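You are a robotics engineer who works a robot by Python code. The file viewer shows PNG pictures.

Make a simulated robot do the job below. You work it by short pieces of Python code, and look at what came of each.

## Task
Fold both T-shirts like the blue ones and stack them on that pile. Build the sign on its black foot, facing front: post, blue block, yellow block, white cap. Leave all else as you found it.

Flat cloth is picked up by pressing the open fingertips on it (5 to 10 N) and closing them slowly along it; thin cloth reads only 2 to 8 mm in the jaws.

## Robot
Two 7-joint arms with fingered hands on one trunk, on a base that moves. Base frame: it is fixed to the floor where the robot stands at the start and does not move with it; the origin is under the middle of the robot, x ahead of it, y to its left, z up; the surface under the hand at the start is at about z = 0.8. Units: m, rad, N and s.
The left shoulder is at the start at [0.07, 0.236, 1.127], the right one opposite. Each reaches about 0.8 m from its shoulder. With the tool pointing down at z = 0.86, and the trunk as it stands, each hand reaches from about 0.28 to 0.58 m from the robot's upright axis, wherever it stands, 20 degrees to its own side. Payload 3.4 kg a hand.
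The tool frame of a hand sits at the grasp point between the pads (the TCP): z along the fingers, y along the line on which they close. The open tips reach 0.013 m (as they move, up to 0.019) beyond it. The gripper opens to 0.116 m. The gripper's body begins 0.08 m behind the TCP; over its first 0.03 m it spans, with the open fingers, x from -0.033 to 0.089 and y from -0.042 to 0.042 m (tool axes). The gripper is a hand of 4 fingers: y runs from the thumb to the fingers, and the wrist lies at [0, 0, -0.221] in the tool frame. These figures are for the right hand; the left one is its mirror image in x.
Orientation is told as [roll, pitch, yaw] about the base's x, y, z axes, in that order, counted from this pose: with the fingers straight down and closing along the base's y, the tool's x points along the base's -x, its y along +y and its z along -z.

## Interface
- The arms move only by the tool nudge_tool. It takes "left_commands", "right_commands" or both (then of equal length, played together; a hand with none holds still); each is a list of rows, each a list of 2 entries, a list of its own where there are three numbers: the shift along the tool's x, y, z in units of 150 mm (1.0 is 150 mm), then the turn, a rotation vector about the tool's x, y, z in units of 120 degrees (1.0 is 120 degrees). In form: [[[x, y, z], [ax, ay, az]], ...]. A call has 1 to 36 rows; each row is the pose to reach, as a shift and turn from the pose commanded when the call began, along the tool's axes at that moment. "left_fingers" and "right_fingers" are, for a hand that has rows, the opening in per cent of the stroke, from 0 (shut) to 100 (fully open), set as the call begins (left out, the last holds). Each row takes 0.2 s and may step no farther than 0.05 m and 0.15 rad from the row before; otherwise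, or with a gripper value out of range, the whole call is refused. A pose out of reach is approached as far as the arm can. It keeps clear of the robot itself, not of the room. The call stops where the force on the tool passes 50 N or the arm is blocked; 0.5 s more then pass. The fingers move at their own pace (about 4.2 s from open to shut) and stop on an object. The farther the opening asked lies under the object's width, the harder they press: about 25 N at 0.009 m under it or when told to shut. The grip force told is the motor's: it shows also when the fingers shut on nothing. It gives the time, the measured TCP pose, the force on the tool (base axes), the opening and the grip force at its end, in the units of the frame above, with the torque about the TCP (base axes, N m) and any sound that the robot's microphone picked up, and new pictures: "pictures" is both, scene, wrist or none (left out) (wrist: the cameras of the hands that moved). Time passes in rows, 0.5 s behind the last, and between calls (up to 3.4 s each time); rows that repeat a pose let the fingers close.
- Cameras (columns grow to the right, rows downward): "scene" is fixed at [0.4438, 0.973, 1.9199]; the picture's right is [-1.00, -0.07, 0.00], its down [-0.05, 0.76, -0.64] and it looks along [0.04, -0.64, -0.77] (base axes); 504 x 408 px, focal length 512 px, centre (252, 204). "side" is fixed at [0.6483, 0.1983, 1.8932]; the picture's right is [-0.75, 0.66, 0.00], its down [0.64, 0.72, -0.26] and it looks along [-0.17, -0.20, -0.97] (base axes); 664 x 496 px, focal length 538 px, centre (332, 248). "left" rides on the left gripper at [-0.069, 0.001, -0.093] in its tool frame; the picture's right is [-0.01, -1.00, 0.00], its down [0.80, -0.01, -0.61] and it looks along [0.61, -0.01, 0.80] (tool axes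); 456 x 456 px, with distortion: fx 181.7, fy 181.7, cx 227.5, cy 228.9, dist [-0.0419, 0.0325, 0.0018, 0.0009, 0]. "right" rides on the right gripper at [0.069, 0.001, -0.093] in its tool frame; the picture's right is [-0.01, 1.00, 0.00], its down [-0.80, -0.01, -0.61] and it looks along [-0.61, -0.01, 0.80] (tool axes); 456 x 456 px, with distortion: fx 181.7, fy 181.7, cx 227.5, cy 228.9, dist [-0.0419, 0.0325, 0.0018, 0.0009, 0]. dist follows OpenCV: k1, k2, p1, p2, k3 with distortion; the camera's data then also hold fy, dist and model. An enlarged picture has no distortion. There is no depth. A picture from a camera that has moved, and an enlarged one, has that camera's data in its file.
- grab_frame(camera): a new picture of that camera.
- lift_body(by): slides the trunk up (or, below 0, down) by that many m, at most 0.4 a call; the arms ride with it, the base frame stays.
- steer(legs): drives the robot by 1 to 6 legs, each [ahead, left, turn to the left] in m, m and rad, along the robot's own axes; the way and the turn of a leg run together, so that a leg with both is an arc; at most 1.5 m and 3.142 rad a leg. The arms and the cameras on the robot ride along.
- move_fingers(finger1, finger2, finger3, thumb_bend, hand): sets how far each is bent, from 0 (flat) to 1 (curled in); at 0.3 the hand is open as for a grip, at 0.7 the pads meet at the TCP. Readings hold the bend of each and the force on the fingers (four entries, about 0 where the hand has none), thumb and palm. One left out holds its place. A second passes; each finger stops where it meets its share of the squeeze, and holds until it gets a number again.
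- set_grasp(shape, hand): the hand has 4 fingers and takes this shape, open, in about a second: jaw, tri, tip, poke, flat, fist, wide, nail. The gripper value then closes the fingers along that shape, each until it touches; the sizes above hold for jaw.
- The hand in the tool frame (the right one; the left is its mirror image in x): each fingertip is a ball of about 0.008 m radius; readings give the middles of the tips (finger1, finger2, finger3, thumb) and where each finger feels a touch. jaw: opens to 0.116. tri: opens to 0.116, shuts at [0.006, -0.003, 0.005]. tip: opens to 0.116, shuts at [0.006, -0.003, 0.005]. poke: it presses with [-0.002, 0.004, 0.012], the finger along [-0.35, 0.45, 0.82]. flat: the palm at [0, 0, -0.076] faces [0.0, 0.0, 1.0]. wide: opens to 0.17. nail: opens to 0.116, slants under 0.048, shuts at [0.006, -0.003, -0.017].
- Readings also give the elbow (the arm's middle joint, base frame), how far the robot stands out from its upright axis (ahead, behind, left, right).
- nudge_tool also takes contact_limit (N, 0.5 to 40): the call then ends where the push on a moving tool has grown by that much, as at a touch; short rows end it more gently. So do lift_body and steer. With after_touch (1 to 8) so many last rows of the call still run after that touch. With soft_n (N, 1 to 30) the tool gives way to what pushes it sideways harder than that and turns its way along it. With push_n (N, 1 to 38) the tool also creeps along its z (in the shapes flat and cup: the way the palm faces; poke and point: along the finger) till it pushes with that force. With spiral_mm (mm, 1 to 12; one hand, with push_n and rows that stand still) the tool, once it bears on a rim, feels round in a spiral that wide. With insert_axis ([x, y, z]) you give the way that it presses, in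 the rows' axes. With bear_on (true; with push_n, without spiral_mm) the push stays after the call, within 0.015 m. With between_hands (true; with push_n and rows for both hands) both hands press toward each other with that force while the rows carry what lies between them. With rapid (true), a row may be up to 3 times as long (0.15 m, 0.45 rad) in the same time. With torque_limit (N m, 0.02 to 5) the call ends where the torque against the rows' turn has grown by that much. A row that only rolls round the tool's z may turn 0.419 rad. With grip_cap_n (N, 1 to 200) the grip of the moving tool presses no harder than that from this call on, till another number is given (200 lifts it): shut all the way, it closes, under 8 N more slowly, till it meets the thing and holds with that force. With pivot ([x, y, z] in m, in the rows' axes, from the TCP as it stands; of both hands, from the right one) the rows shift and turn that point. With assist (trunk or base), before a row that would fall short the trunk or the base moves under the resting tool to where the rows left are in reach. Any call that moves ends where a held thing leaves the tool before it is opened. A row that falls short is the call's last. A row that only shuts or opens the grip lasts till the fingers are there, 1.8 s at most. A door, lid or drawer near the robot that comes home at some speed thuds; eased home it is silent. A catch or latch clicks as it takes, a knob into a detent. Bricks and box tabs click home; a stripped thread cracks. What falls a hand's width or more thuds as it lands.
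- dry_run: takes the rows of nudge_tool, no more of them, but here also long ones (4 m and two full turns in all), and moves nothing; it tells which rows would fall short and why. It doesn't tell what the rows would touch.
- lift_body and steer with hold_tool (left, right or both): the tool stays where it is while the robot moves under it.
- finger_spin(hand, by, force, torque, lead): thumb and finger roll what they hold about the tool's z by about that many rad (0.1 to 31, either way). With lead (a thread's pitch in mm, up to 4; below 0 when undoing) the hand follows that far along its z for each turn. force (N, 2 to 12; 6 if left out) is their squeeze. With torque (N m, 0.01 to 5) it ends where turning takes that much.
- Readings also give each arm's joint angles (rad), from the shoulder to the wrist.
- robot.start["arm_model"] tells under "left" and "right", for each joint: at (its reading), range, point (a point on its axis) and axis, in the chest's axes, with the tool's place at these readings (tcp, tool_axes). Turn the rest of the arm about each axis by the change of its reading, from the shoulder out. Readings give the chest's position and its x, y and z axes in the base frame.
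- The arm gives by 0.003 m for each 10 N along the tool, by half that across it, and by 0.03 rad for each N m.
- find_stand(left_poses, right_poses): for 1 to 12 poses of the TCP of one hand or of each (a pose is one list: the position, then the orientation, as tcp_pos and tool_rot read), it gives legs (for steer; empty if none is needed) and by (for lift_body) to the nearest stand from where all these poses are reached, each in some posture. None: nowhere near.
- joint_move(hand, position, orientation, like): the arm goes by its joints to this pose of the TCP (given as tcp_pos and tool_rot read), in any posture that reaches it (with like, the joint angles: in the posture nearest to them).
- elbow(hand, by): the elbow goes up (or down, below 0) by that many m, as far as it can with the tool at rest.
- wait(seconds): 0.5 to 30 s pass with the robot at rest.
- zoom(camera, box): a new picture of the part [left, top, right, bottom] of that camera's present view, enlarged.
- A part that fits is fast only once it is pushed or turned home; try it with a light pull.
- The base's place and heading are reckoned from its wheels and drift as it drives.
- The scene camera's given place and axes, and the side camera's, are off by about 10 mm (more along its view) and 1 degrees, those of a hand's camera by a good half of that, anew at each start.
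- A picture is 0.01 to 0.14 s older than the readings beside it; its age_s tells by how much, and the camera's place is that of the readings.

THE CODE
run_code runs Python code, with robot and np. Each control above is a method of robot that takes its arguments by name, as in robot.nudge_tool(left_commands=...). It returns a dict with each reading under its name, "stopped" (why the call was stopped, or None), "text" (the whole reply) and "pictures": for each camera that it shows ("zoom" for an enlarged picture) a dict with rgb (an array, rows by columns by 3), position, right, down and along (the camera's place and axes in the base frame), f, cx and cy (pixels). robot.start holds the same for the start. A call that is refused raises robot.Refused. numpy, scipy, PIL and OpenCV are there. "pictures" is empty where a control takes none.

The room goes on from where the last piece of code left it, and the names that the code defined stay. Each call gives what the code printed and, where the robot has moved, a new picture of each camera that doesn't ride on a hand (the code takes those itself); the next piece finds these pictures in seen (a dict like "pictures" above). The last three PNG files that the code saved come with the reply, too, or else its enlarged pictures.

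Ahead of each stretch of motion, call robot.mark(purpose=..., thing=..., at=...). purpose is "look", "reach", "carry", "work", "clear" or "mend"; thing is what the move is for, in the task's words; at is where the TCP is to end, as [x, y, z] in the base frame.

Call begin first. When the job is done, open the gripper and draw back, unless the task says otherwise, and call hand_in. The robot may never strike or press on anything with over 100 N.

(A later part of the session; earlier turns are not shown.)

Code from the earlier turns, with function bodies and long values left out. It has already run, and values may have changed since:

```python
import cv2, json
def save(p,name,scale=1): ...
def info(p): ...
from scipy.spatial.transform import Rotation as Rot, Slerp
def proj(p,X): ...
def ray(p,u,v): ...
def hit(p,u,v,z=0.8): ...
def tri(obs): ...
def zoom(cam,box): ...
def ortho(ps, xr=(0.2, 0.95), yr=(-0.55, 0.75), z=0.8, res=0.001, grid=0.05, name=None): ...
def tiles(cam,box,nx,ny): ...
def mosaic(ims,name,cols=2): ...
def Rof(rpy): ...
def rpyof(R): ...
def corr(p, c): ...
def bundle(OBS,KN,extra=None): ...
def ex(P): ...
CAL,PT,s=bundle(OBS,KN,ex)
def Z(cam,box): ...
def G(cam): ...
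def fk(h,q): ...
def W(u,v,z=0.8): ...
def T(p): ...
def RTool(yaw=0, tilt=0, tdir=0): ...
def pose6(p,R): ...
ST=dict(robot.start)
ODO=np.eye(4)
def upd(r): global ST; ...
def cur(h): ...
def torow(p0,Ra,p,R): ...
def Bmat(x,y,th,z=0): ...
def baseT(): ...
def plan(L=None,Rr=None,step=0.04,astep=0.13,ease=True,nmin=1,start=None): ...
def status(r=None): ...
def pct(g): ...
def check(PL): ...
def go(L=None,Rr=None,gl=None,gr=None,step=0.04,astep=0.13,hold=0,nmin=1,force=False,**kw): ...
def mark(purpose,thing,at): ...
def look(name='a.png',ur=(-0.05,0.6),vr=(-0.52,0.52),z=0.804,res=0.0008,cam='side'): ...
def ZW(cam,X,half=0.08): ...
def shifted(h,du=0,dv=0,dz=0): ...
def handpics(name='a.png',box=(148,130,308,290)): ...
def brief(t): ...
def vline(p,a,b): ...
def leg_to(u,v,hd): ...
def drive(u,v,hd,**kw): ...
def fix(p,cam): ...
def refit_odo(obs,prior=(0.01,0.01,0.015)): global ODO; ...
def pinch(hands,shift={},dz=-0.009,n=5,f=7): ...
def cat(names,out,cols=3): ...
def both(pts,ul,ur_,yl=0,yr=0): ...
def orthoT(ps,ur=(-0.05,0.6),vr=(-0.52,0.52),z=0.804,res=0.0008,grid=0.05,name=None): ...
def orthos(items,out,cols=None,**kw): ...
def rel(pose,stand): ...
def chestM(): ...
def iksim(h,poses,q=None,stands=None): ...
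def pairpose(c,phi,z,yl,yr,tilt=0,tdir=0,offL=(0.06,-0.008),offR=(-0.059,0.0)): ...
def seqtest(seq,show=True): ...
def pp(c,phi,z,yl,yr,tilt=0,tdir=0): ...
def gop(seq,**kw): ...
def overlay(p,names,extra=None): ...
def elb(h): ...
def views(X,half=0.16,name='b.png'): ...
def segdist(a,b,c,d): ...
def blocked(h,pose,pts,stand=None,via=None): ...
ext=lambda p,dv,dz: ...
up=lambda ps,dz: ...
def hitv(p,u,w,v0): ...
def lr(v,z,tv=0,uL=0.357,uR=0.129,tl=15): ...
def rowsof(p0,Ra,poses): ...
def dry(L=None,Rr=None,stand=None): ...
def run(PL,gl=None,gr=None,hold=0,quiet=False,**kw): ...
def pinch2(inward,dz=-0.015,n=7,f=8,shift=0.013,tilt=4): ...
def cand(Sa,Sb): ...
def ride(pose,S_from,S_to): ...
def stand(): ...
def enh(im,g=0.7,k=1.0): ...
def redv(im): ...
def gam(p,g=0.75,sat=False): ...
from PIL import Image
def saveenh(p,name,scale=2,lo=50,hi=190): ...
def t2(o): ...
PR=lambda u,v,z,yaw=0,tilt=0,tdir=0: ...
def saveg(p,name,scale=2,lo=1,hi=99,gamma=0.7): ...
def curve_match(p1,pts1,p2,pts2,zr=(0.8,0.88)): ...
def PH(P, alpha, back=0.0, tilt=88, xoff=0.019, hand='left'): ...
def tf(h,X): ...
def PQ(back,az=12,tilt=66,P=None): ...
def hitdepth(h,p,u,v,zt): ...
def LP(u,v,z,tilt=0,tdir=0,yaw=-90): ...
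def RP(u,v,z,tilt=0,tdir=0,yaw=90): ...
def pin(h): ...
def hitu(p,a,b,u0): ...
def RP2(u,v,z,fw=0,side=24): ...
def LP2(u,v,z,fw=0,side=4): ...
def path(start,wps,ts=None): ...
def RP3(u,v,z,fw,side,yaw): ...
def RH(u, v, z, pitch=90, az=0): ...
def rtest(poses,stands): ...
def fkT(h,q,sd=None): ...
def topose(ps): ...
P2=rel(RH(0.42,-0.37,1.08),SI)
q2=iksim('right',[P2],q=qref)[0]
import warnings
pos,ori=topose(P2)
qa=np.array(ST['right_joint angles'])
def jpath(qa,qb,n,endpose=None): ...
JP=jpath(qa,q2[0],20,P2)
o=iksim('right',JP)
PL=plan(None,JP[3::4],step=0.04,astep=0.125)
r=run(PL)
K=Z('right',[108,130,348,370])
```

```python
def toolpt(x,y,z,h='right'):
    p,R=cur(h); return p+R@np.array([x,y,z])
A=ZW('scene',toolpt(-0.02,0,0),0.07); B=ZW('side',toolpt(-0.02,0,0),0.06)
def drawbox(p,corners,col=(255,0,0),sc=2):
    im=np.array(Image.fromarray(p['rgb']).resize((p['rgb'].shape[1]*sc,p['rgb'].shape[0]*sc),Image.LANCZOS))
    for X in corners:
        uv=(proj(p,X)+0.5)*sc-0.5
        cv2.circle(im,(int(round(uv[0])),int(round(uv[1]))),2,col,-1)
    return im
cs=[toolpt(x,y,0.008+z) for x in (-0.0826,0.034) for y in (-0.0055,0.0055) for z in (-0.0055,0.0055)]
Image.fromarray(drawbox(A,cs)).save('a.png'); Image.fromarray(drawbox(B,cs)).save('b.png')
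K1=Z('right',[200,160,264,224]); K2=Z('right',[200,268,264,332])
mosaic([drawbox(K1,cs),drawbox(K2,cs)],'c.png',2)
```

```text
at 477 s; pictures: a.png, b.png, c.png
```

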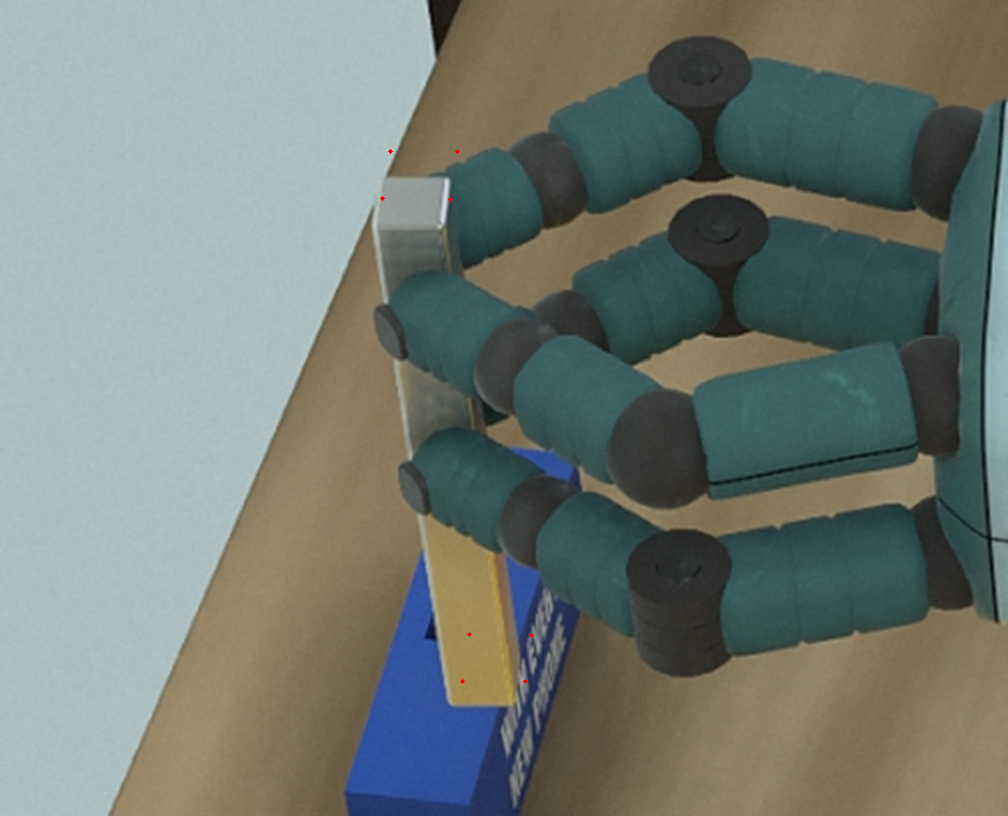

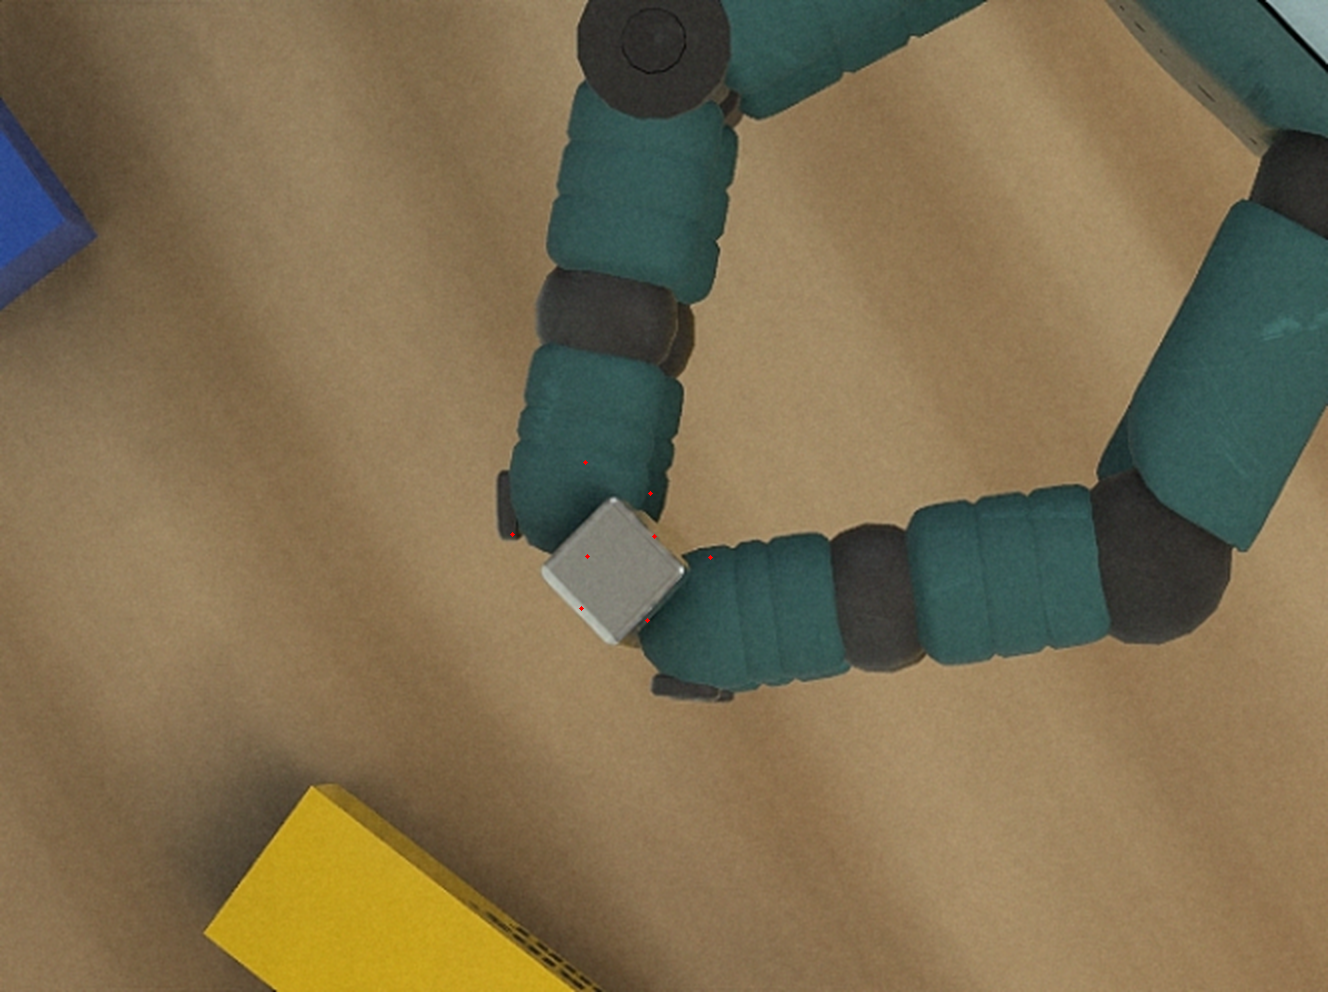

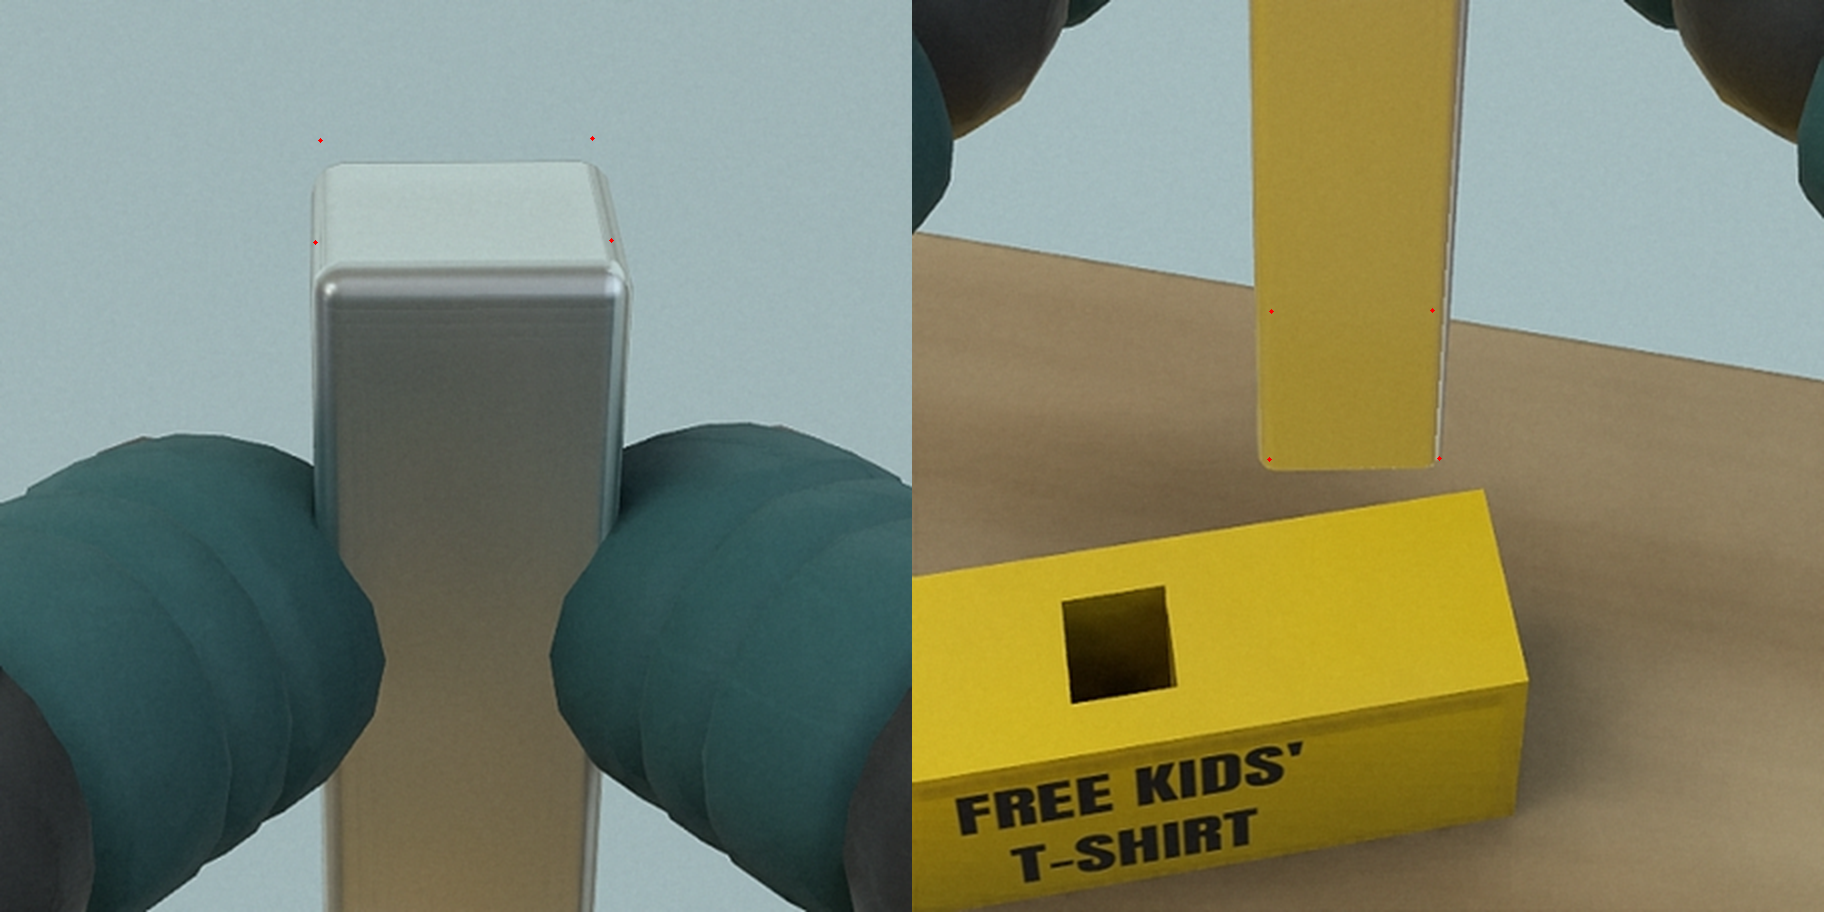

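```python
for sd in [(-0.185,0.05,-8,1.20),(-0.175,0.05,-8,1.20),(-0.185,0.05,-8,1.22)]:
    print(sd)
    ps=[RH(0.43,-0.39,sd[3]-0.243),RH(0.45,-0.41,0.94),RH(0.459,-0.418,0.91),RH(0.459,-0.418,0.88)]
    o=iksim('right',ps,stands=[sd]*4)
    for x in o: print('  ',np.round(x[0],2),'elb',np.round(x[1],3),'err %.4f'%x[2],'marg %.2f'%x[3])
    print(dry(None,ps,sd))
```

```text
(-0.185, 0.05, -8, 1.2)
   [ 0.26  0.69 -0.32  1.41  0.66  0.06  1.64] elb [-0.093 -0.371  0.998] err 0.0000 marg 1.09
   [ 0.43  0.73 -0.53  1.2   0.68  0.2   1.73] elb [-0.065 -0.381  1.018] err 0.0000 marg 1.14
   [ 0.54  0.7  -0.68  0.99  0.66  0.33  1.82] elb [-0.042 -0.373  1.022] err 0.0003 marg 0.96
   [ 0.59  0.64 -0.76  0.82  0.62  0.44  1.87] elb [-0.027 -0.36   1.019] err 0.0001 marg 0.79
every row is in reach
(-0.175, 0.05, -8, 1.2)
   [ 0.21  0.7  -0.28  1.45  0.66  0.06  1.64] elb [-0.093 -0.372  0.996] err 0.0000 marg 1.06
   [ 0.38  0.75 -0.48  1.25  0.68  0.19  1.72] elb [-0.066 -0.382  1.014] err 0.0000 marg 1.15
   [ 0.49  0.72 -0.64  1.05  0.66  0.31  1.8 ] elb [-0.044 -0.377  1.019] err 0.0002 marg 1.02
   [ 0.53  0.66 -0.71  0.9   0.63  0.42  1.84] elb [-0.03  -0.365  1.016] err 0.0001 marg 0.86
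every row is in reach
(-0.185, 0.05, -8, 1.22)
   [ 0.26  0.69 -0.32  1.41  0.66  0.06  1.64] elb [-0.093 -0.371  1.018] err 0.0000 marg 1.09
   [ 0.45  0.71 -0.58  1.12  0.67  0.26  1.76] elb [-0.059 -0.376  1.036] err 0.0000 marg 1.08
   [ 0.57  0.66 -0.73  0.88  0.62  0.4   1.85] elb [-0.033 -0.364  1.04 ] err 0.0000 marg 0.85
   [ 0.63  0.58 -0.81  0.68  0.59  0.52  1.91] elb [-0.013 -0.347  1.038] err 0.0002 marg 0.64
every row is in reach
at 477 s; pictures: scene, side
```

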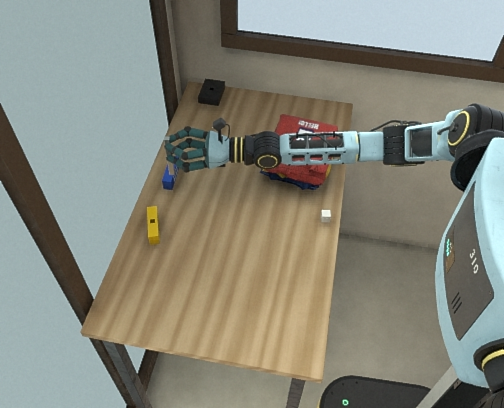

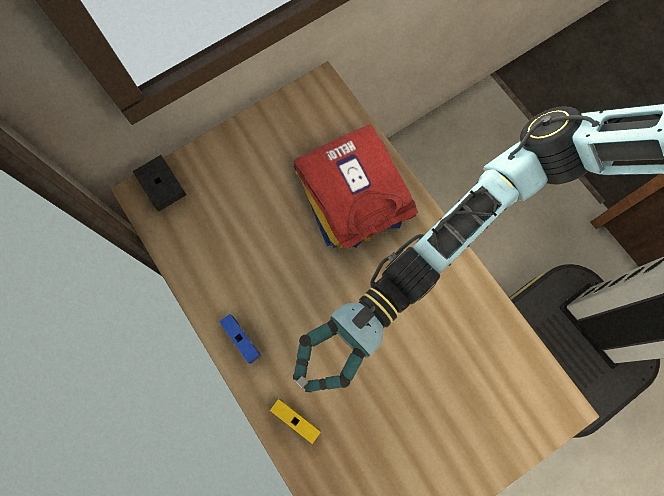

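```python
r=drive(-0.18,0.05,-8)
print(elb('right'))
K=Z('right',[108,200,348,440]); Image.fromarray(drawbox(K,[PT[k] for k in PT if k[0] in 'ft'])).save('K.png')
```

```text
leg [ 0.105 -0.378 -0.181]
left T [0.2221 0.3511 1.0311] z-ax [ 0.  0. -1.] y-ax [0.14 0.99 0.  ] F [-0.5  0.3  0. ] gap 0.0449 grip 0.0 q [1.82, 1.58, -2.06, 2.19, -1.72, 1.36, -0.94]
right T [ 0.4381 -0.3936  1.0791] z-ax [ 1.    0.01 -0.  ] y-ax [ 0.01 -1.   -0.  ] F [-0.9  1.5  0. ] gap 0.0092 grip 24.9 q [0.25, 0.7, -0.31, 1.42, 0.66, 0.06, 1.65]
t 479.8 base (array([-0.1833,  0.0553]), np.float64(-8.12), 1.3239)
[-0.08860887 -0.3724678   1.123     ]
Traceback (most recent call last):
  File "code191", line 3, in <module>
    K=Z('right',[108,200,348,440]); Image.fromarray(drawbox(K,[PT[k] for k in PT if k[0] in 'ft'])).save('K.png')
                                                    ~~~~~~~^^^^^^^^^^^^^^^^^^^^^^^^^^^^^^^^^^^^^^^
  File "code189", line 8, in drawbox
    cv2.circle(im,(int(round(uv[0])),int(round(uv[1]))),2,col,-1)
                       ~~~~~^^^^^^^
ValueError: cannot convert float NaN to integer
at 480 s; pictures: scene, side, 1178_zoom.png
```

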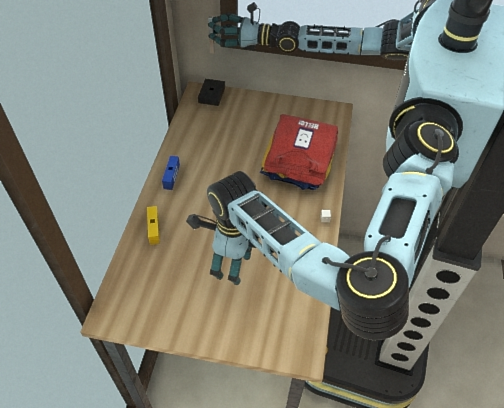

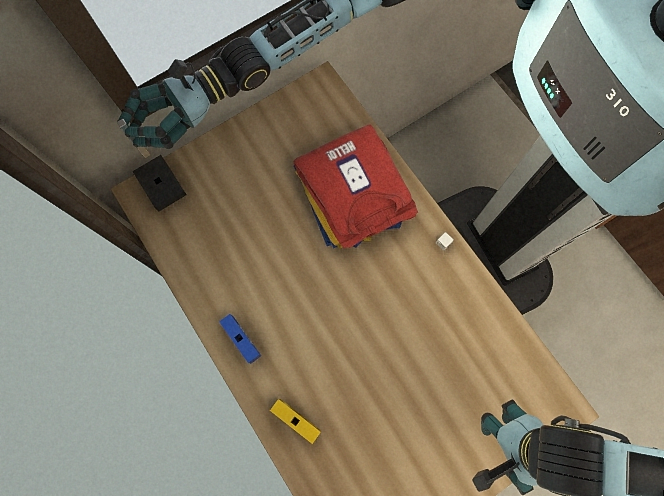

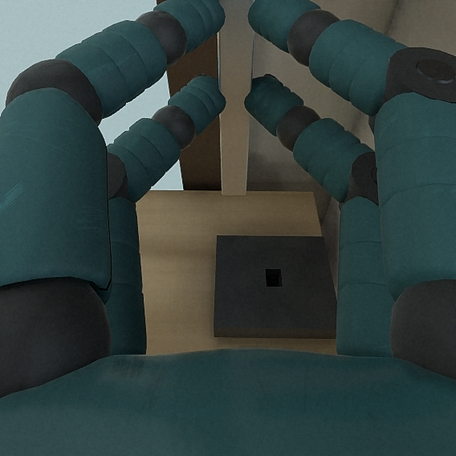

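```python
def drawbox(p,corners,col=(255,0,0),sc=2,gain=1.0):
    im=np.array(Image.fromarray((p['rgb'].astype(float)*gain).clip(0,255).astype(np.uint8)).resize((p['rgb'].shape[1]*sc,p['rgb'].shape[0]*sc),Image.LANCZOS))
    for X in corners:
        uv=(proj(p,X)+0.5)*sc-0.5
        if np.all(np.isfinite(uv)) and np.all(np.abs(uv)<1e4): cv2.circle(im,(int(round(uv[0])),int(round(uv[1]))),2,col,-1)
    return im
FK=['f_fr','f_nr','f_nlb','f_flb','f_hole','t_fr']
Ka=Z('right',[205,288,285,368]); Image.fromarray(drawbox(Ka,[PT[k] for k in FK],gain=2.2)).save('K.png')
A=ZW('scene',PT['f_hole'],0.07); B=ZW('side',PT['f_hole'],0.07)
Image.fromarray(drawbox(A,[PT[k] for k in FK],gain=2.2)).save('a.png'); Image.fromarray(drawbox(B,[PT[k] for k in FK],gain=2.2)).save('b.png')
```

```text
at 480 s; pictures: K.png, a.png, b.png
```

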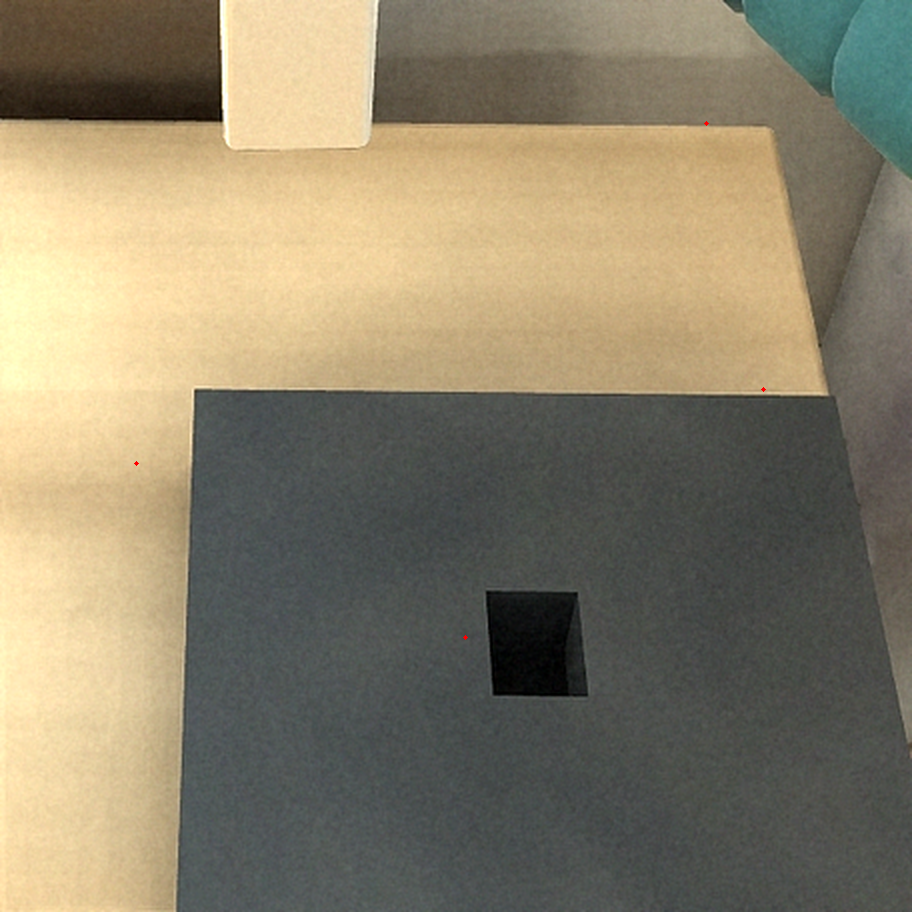

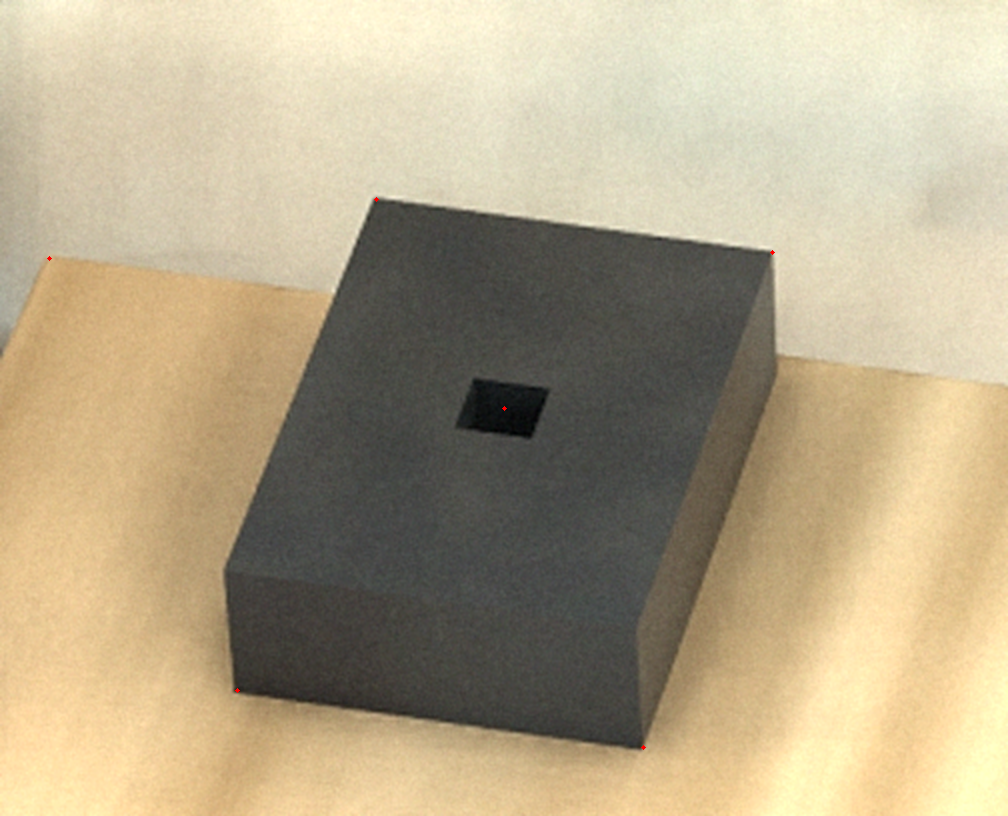

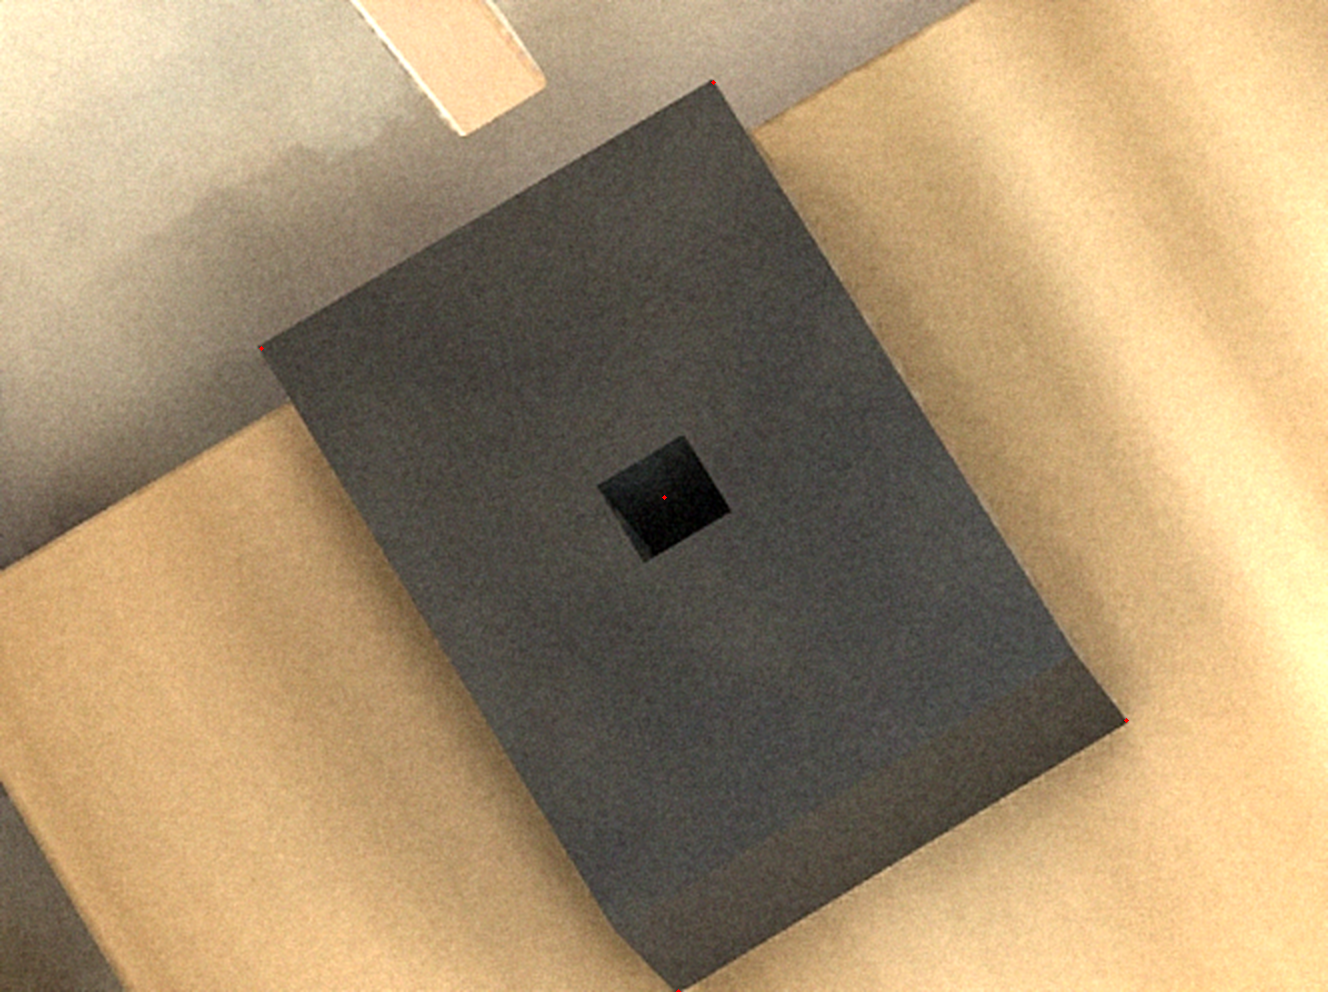

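```python
PT['f_flt']=PT['f_flb']+np.array([0,0,0.0254])
h2=lambda a:(a+0.5)/2-0.5
refit_odo([(Ka,h2(772),h2(127),PT['t_fr']),(Ka,h2(835),h2(396),PT['f_fr']),(Ka,h2(196),h2(389),PT['f_flt']),(Ka,h2(536),h2(643),PT['f_hole'])])
status(); print(elb('right'))
# post foot in the fixed cameras, for a check
cs=[toolpt(x,y,0.008+z) for x in (-0.0826,0.034) for y in (-0.006,0.006) for z in (-0.006,0.006)]
A=ZW('scene',toolpt(-0.03,0,0),0.07); B=ZW('side',toolpt(-0.03,0,0),0.07)
Image.fromarray(drawbox(A,cs)).save('a.png'); Image.fromarray(drawbox(B,cs)).save('b.png')
```

```text
drift [0.0014 0.0088 0.0122] res px [-1.6  1.1 -0.4  0.4  0.6 -0.3  0.9 -0.6]
left T [0.2133 0.3585 1.0311] z-ax [ 0.  0. -1.] y-ax [0.13 0.99 0.  ] F [-0.5  0.3  0. ] gap 0.0449 grip 0.0 q [1.82, 1.58, -2.06, 2.19, -1.72, 1.36, -0.94]
right T [ 0.4384 -0.3836  1.0791] z-ax [ 1.    0.02 -0.  ] y-ax [ 0.02 -1.   -0.  ] F [-0.9  1.5  0. ] gap 0.0092 grip 24.9 q [0.25, 0.7, -0.31, 1.42, 0.66, 0.06, 1.65]
t 479.8 base (array([-0.1885,  0.0577]), np.float64(-7.42), 1.3239)
[-0.08857935 -0.36888271  1.123     ]
at 480 s; pictures: a.png, b.png
```

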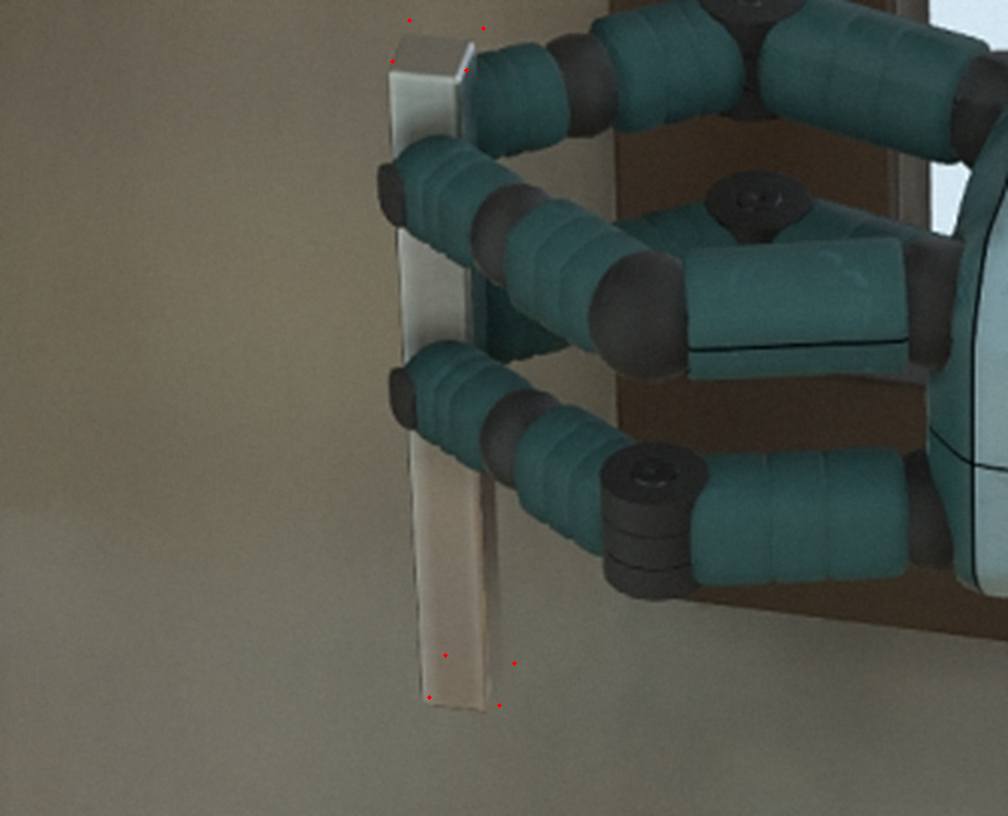

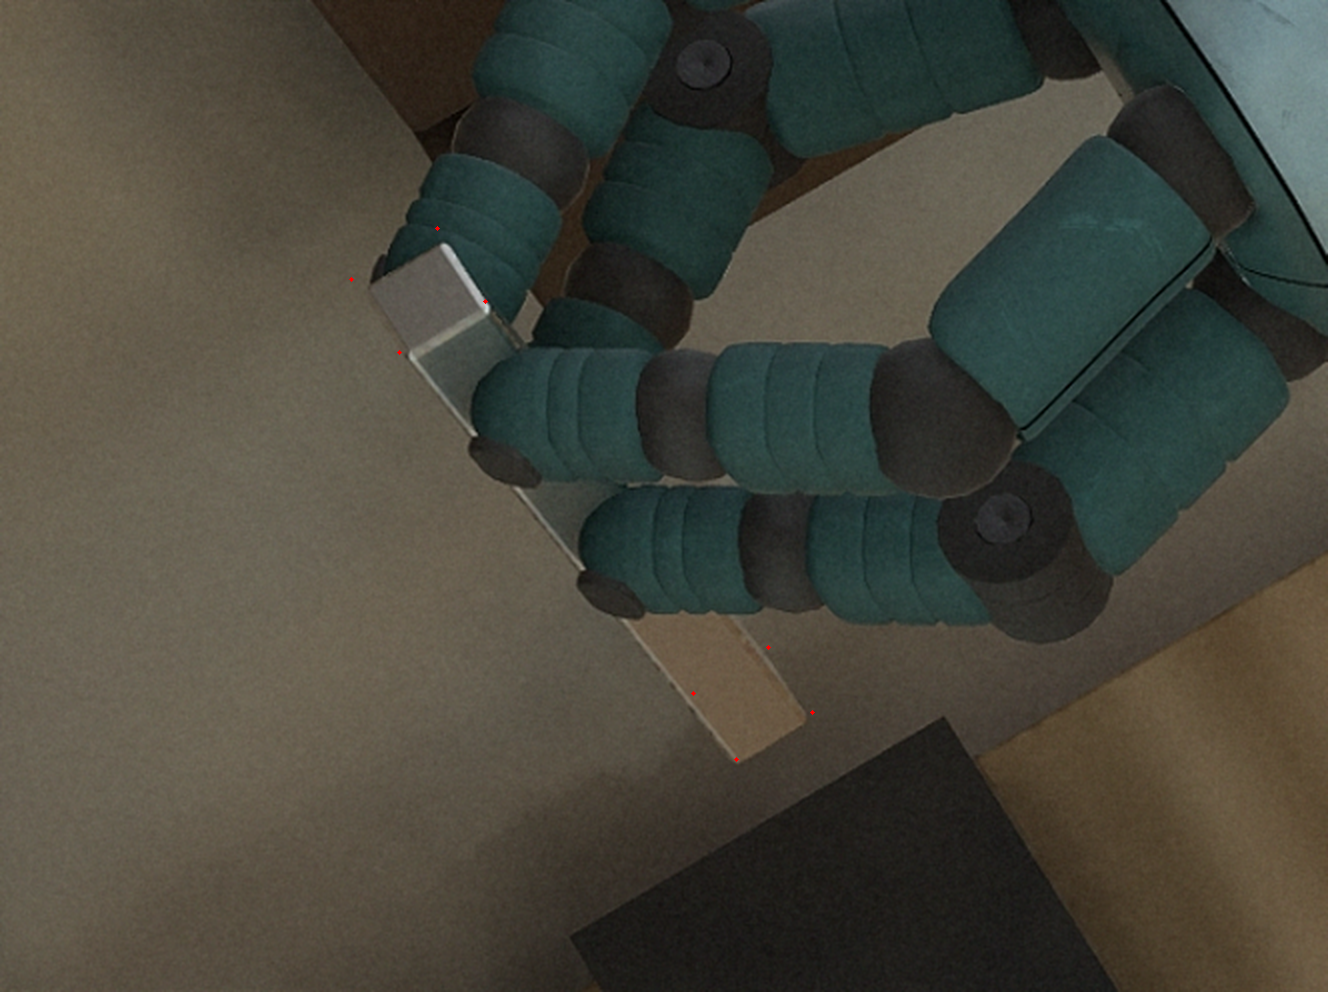

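```python
def tr2(A,a,B,b): 
    X,res=tri([(A,h2(a[0]),h2(a[1])),(B,h2(b[0]),h2(b[1]))]); return X
tp=(tr2(A,(460,77),B,(490,312))+tr2(A,(390,72),B,(409,358)))/2; bt=(tr2(A,(489,711),B,(809,717))+tr2(A,(422,704),B,(736,764)))/2
print(np.round(tf('right',tp),4),np.round(tf('right',bt),4))
r=upd(robot.lift_body(by=-0.115)); status(r)
r=go(None,[RH(0.452,-0.411,0.935,89.6),RH(0.4585,-0.4177,0.914,89.6)],step=0.02)
print(elb('right'))
def postviews():
    global A,B,Kc
    X=PT['f_hole']+np.array([0,0,0.008])
    A=ZW('scene',X,0.035); B=ZW('side',X,0.035); Kc=Z('right',[200,268,264,332])
    for p,n in ((A,'a.png'),(B,'b.png'),(Kc,'c.png')): Image.fromarray(drawbox(p,[],gain=1.8)).save(n)
postviews()
```

```text
[ 0.033  -0.0069  0.0082] [-0.084  -0.0059  0.009 ]
left T [0.2127 0.361  0.9163] z-ax [ 0. -0. -1.] y-ax [ 0.13  0.99 -0.  ] F [-0.8  0.8  0.2] gap 0.0449 grip 0.1 q [1.81, 1.57, -2.05, 2.19, -1.72, 1.37, -0.94]
right T [ 0.438  -0.3808  0.9667] z-ax [ 1.    0.02 -0.  ] y-ax [ 0.02 -1.   -0.  ] F [-0.8  1.9  0.8] gap 0.0092 grip 25.6 q [0.26, 0.7, -0.32, 1.42, 0.69, 0.06, 1.62]
t 481.8 base (array([-0.1885,  0.0577]), np.float64(-7.42), 1.2083)
left T [0.2129 0.3609 0.9157] z-ax [ 0. -0. -1.] y-ax [ 0.13  0.99 -0.  ] F [-0.9  0.5  0.2] gap 0.0449 grip 0.0 q [1.8, 1.57, -2.05, 2.19, -1.72, 1.37, -0.94]
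right T [ 0.4583 -0.4176  0.914 ] z-ax [ 1.    0.   -0.01] y-ax [ 0. -1. -0.] F [-1.2  1.9  0.4] gap 0.0092 grip 25.2 q [0.5, 0.72, -0.65, 1.02, 0.67, 0.33, 1.81]
   right joints allow a turn about the tool's z of : [1.396, -5.934]
t 483.3 base (array([-0.1885,  0.0577]), np.float64(-7.42), 1.2083)
[-0.04529362 -0.37225109  1.029     ]
at 483 s; pictures: scene, side, a.png, b.png, c.png
```

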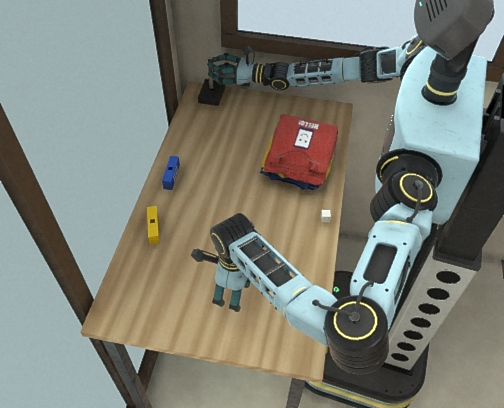

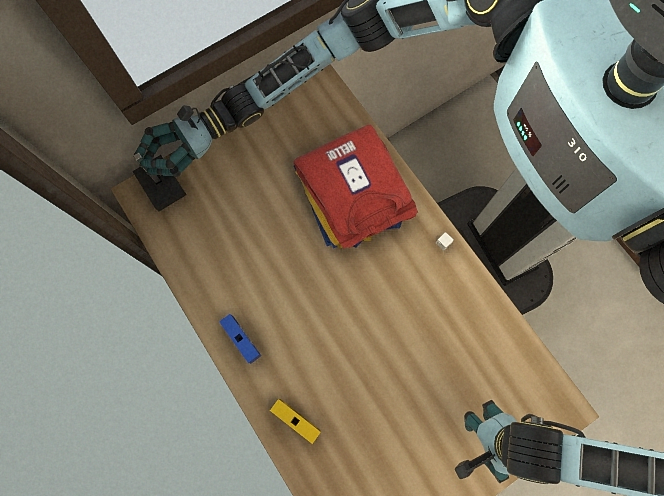

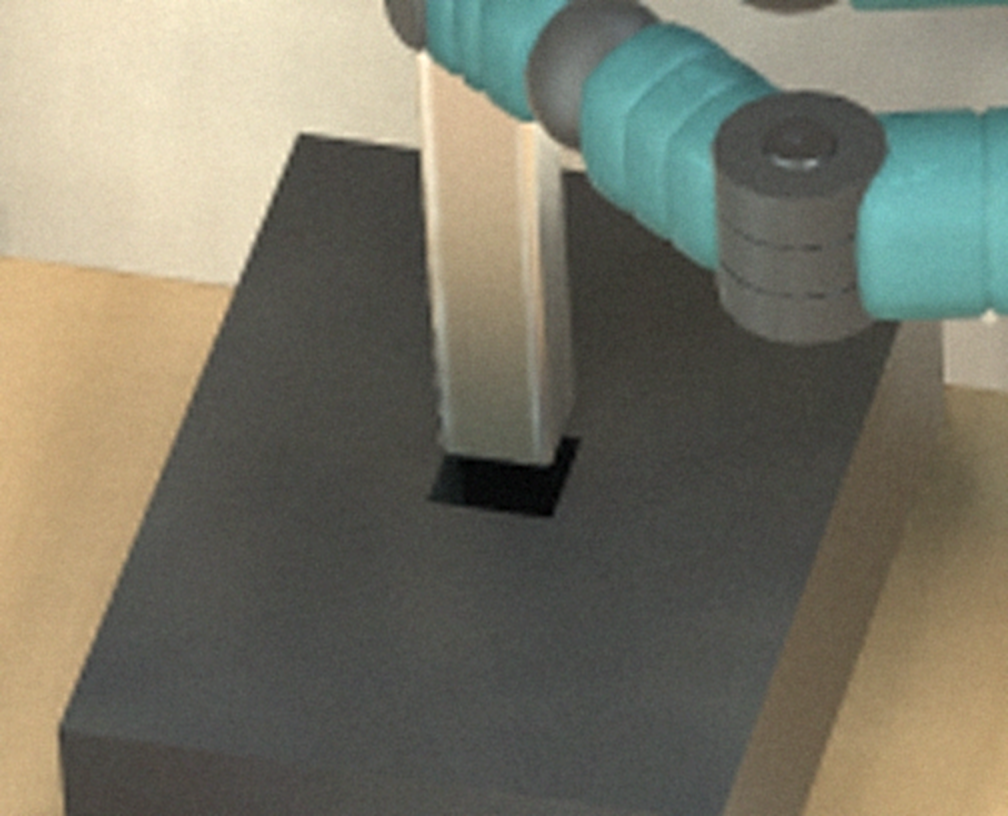

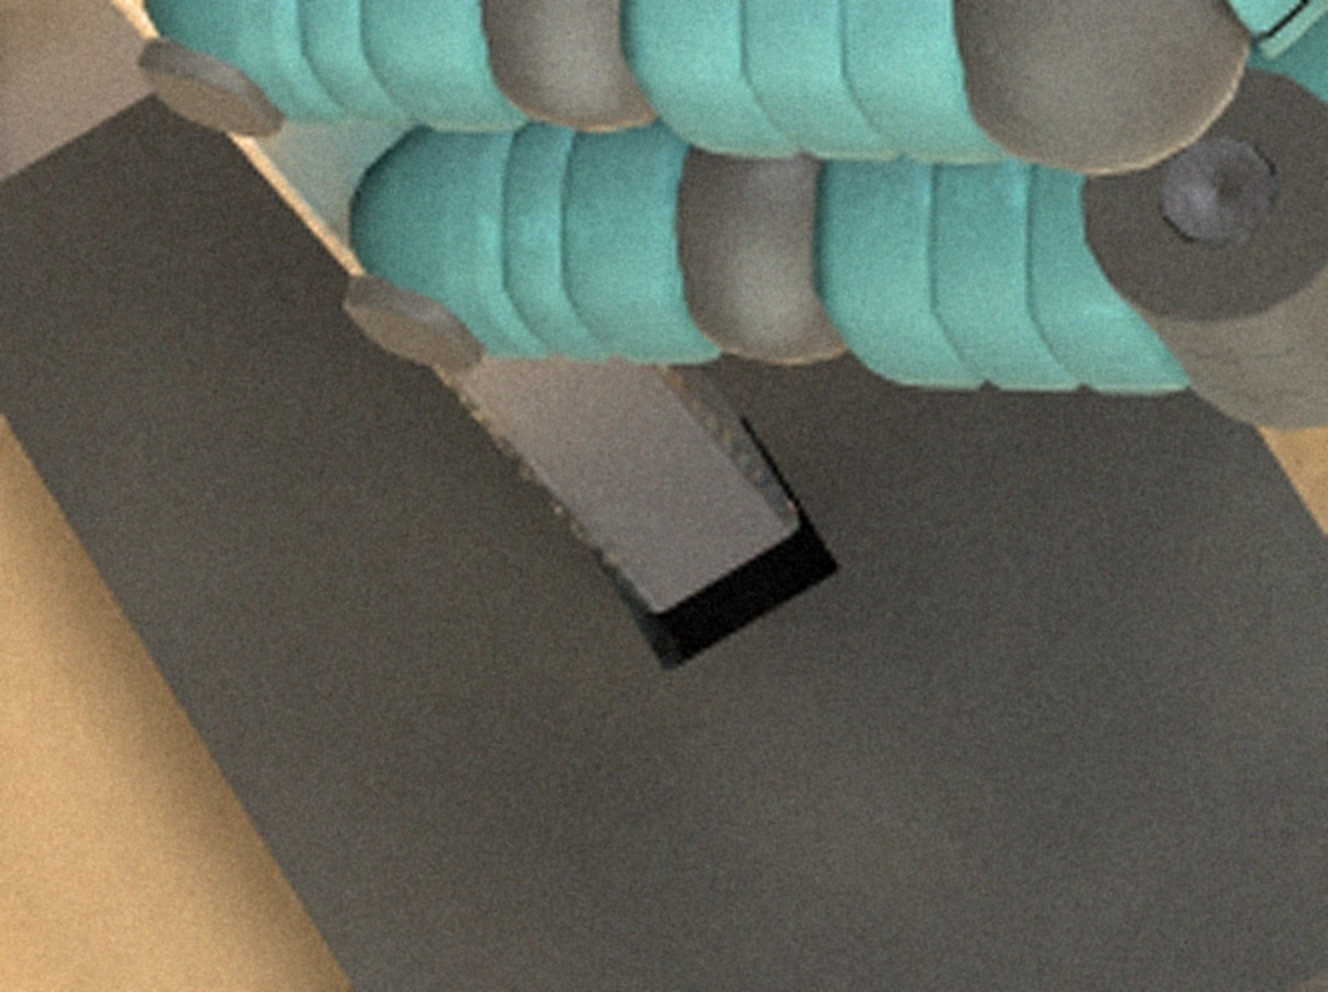

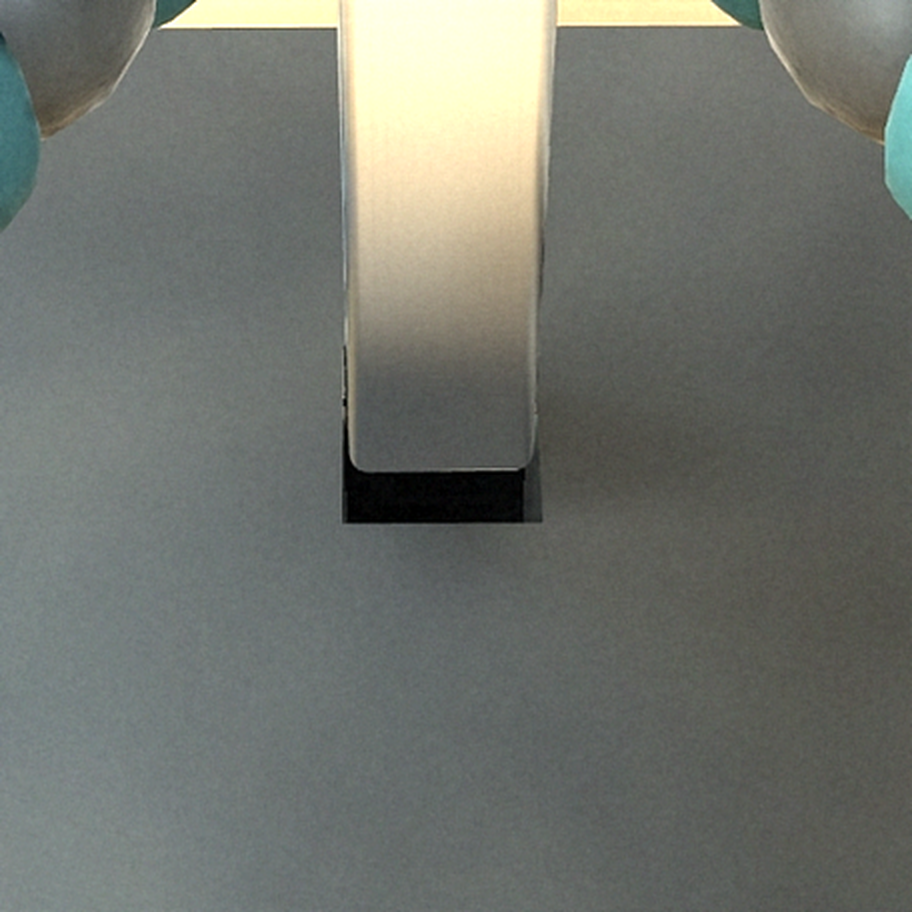

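```python
pb=[tr2(A,(443,455),B,(655,617)),tr2(A,(553,466),B,(803,527))]; hb=[tr2(A,(428,500),B,(671,670)),tr2(A,(554,517),B,(838,568))]
print(np.round([T(x) for x in pb+hb],4))
print('offset',np.round(T(np.mean(pb,0))-T(np.mean(hb,0)),4))
zb=T(np.mean(pb,0))[2]-T(np.mean(hb,0))[2]+0.8253
for a in [(349,471),(534,469)]: print('post',np.round(T(hit(Kc,h2(a[0]),h2(a[1]),zb)),4))
for a in [(343,522),(543,522)]: print('hole',np.round(T(hit(Kc,h2(a[0]),h2(a[1]),0.8253)),4))
```

```text
[[ 0.4717 -0.4117  0.8309]
 [ 0.4602 -0.4116  0.8314]
 [ 0.4732 -0.4104  0.8258]
 [ 0.4601 -0.4109  0.8253]]
offset [-0.0007 -0.001   0.0056]
post [ 0.4596 -0.4114  0.8309]
post [ 0.4596 -0.4234  0.8309]
hole [ 0.4592 -0.4109  0.8253]
hole [ 0.4592 -0.4241  0.8253]
at 483 s; pictures: none, as the robot has not moved
```

```python
mark('work','post',W(0.4587,-0.4176,0.888))
r=go(None,[RH(0.4588,-0.4176,0.910,89.6),RH(0.4588,-0.4176,0.882,89.6)],step=0.003,contact_limit=7)
print(ST['right_wrist_torque'],ST['right_finger forces'])
postviews()
```

```text
STOPPED: stopped in row 12 (right hand): the force on the tool changed by as much as was asked; the commanded pose now lies on the row's line, as far along as the tool got
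left T [0.2132 0.3612 0.9155] z-ax [ 0. -0. -1.] y-ax [ 0.13  0.99 -0.  ] F [-0.5  0.3  0.3] gap 0.0449 grip 0.1 q [1.8, 1.57, -2.05, 2.19, -1.72, 1.37, -0.94]
right T [ 0.4592 -0.4176  0.8874] z-ax [ 1.   -0.   -0.01] y-ax [-0. -1. -0.] F [-1.1  1.6  4.1] gap 0.0092 grip 24.9 q [0.55, 0.67, -0.73, 0.87, 0.63, 0.43, 1.85]
   right joints allow a turn about the tool's z of : [1.222, -5.76]
t 486.3 base (array([-0.1885,  0.0577]), np.float64(-7.42), 1.2082)
[-0.04, 0.02, -0.16] [23.5, 23.2, 24.2, 0.0, 22.4, 0.0]
at 486 s; pictures: scene, side, a.png, b.png, c.png
```

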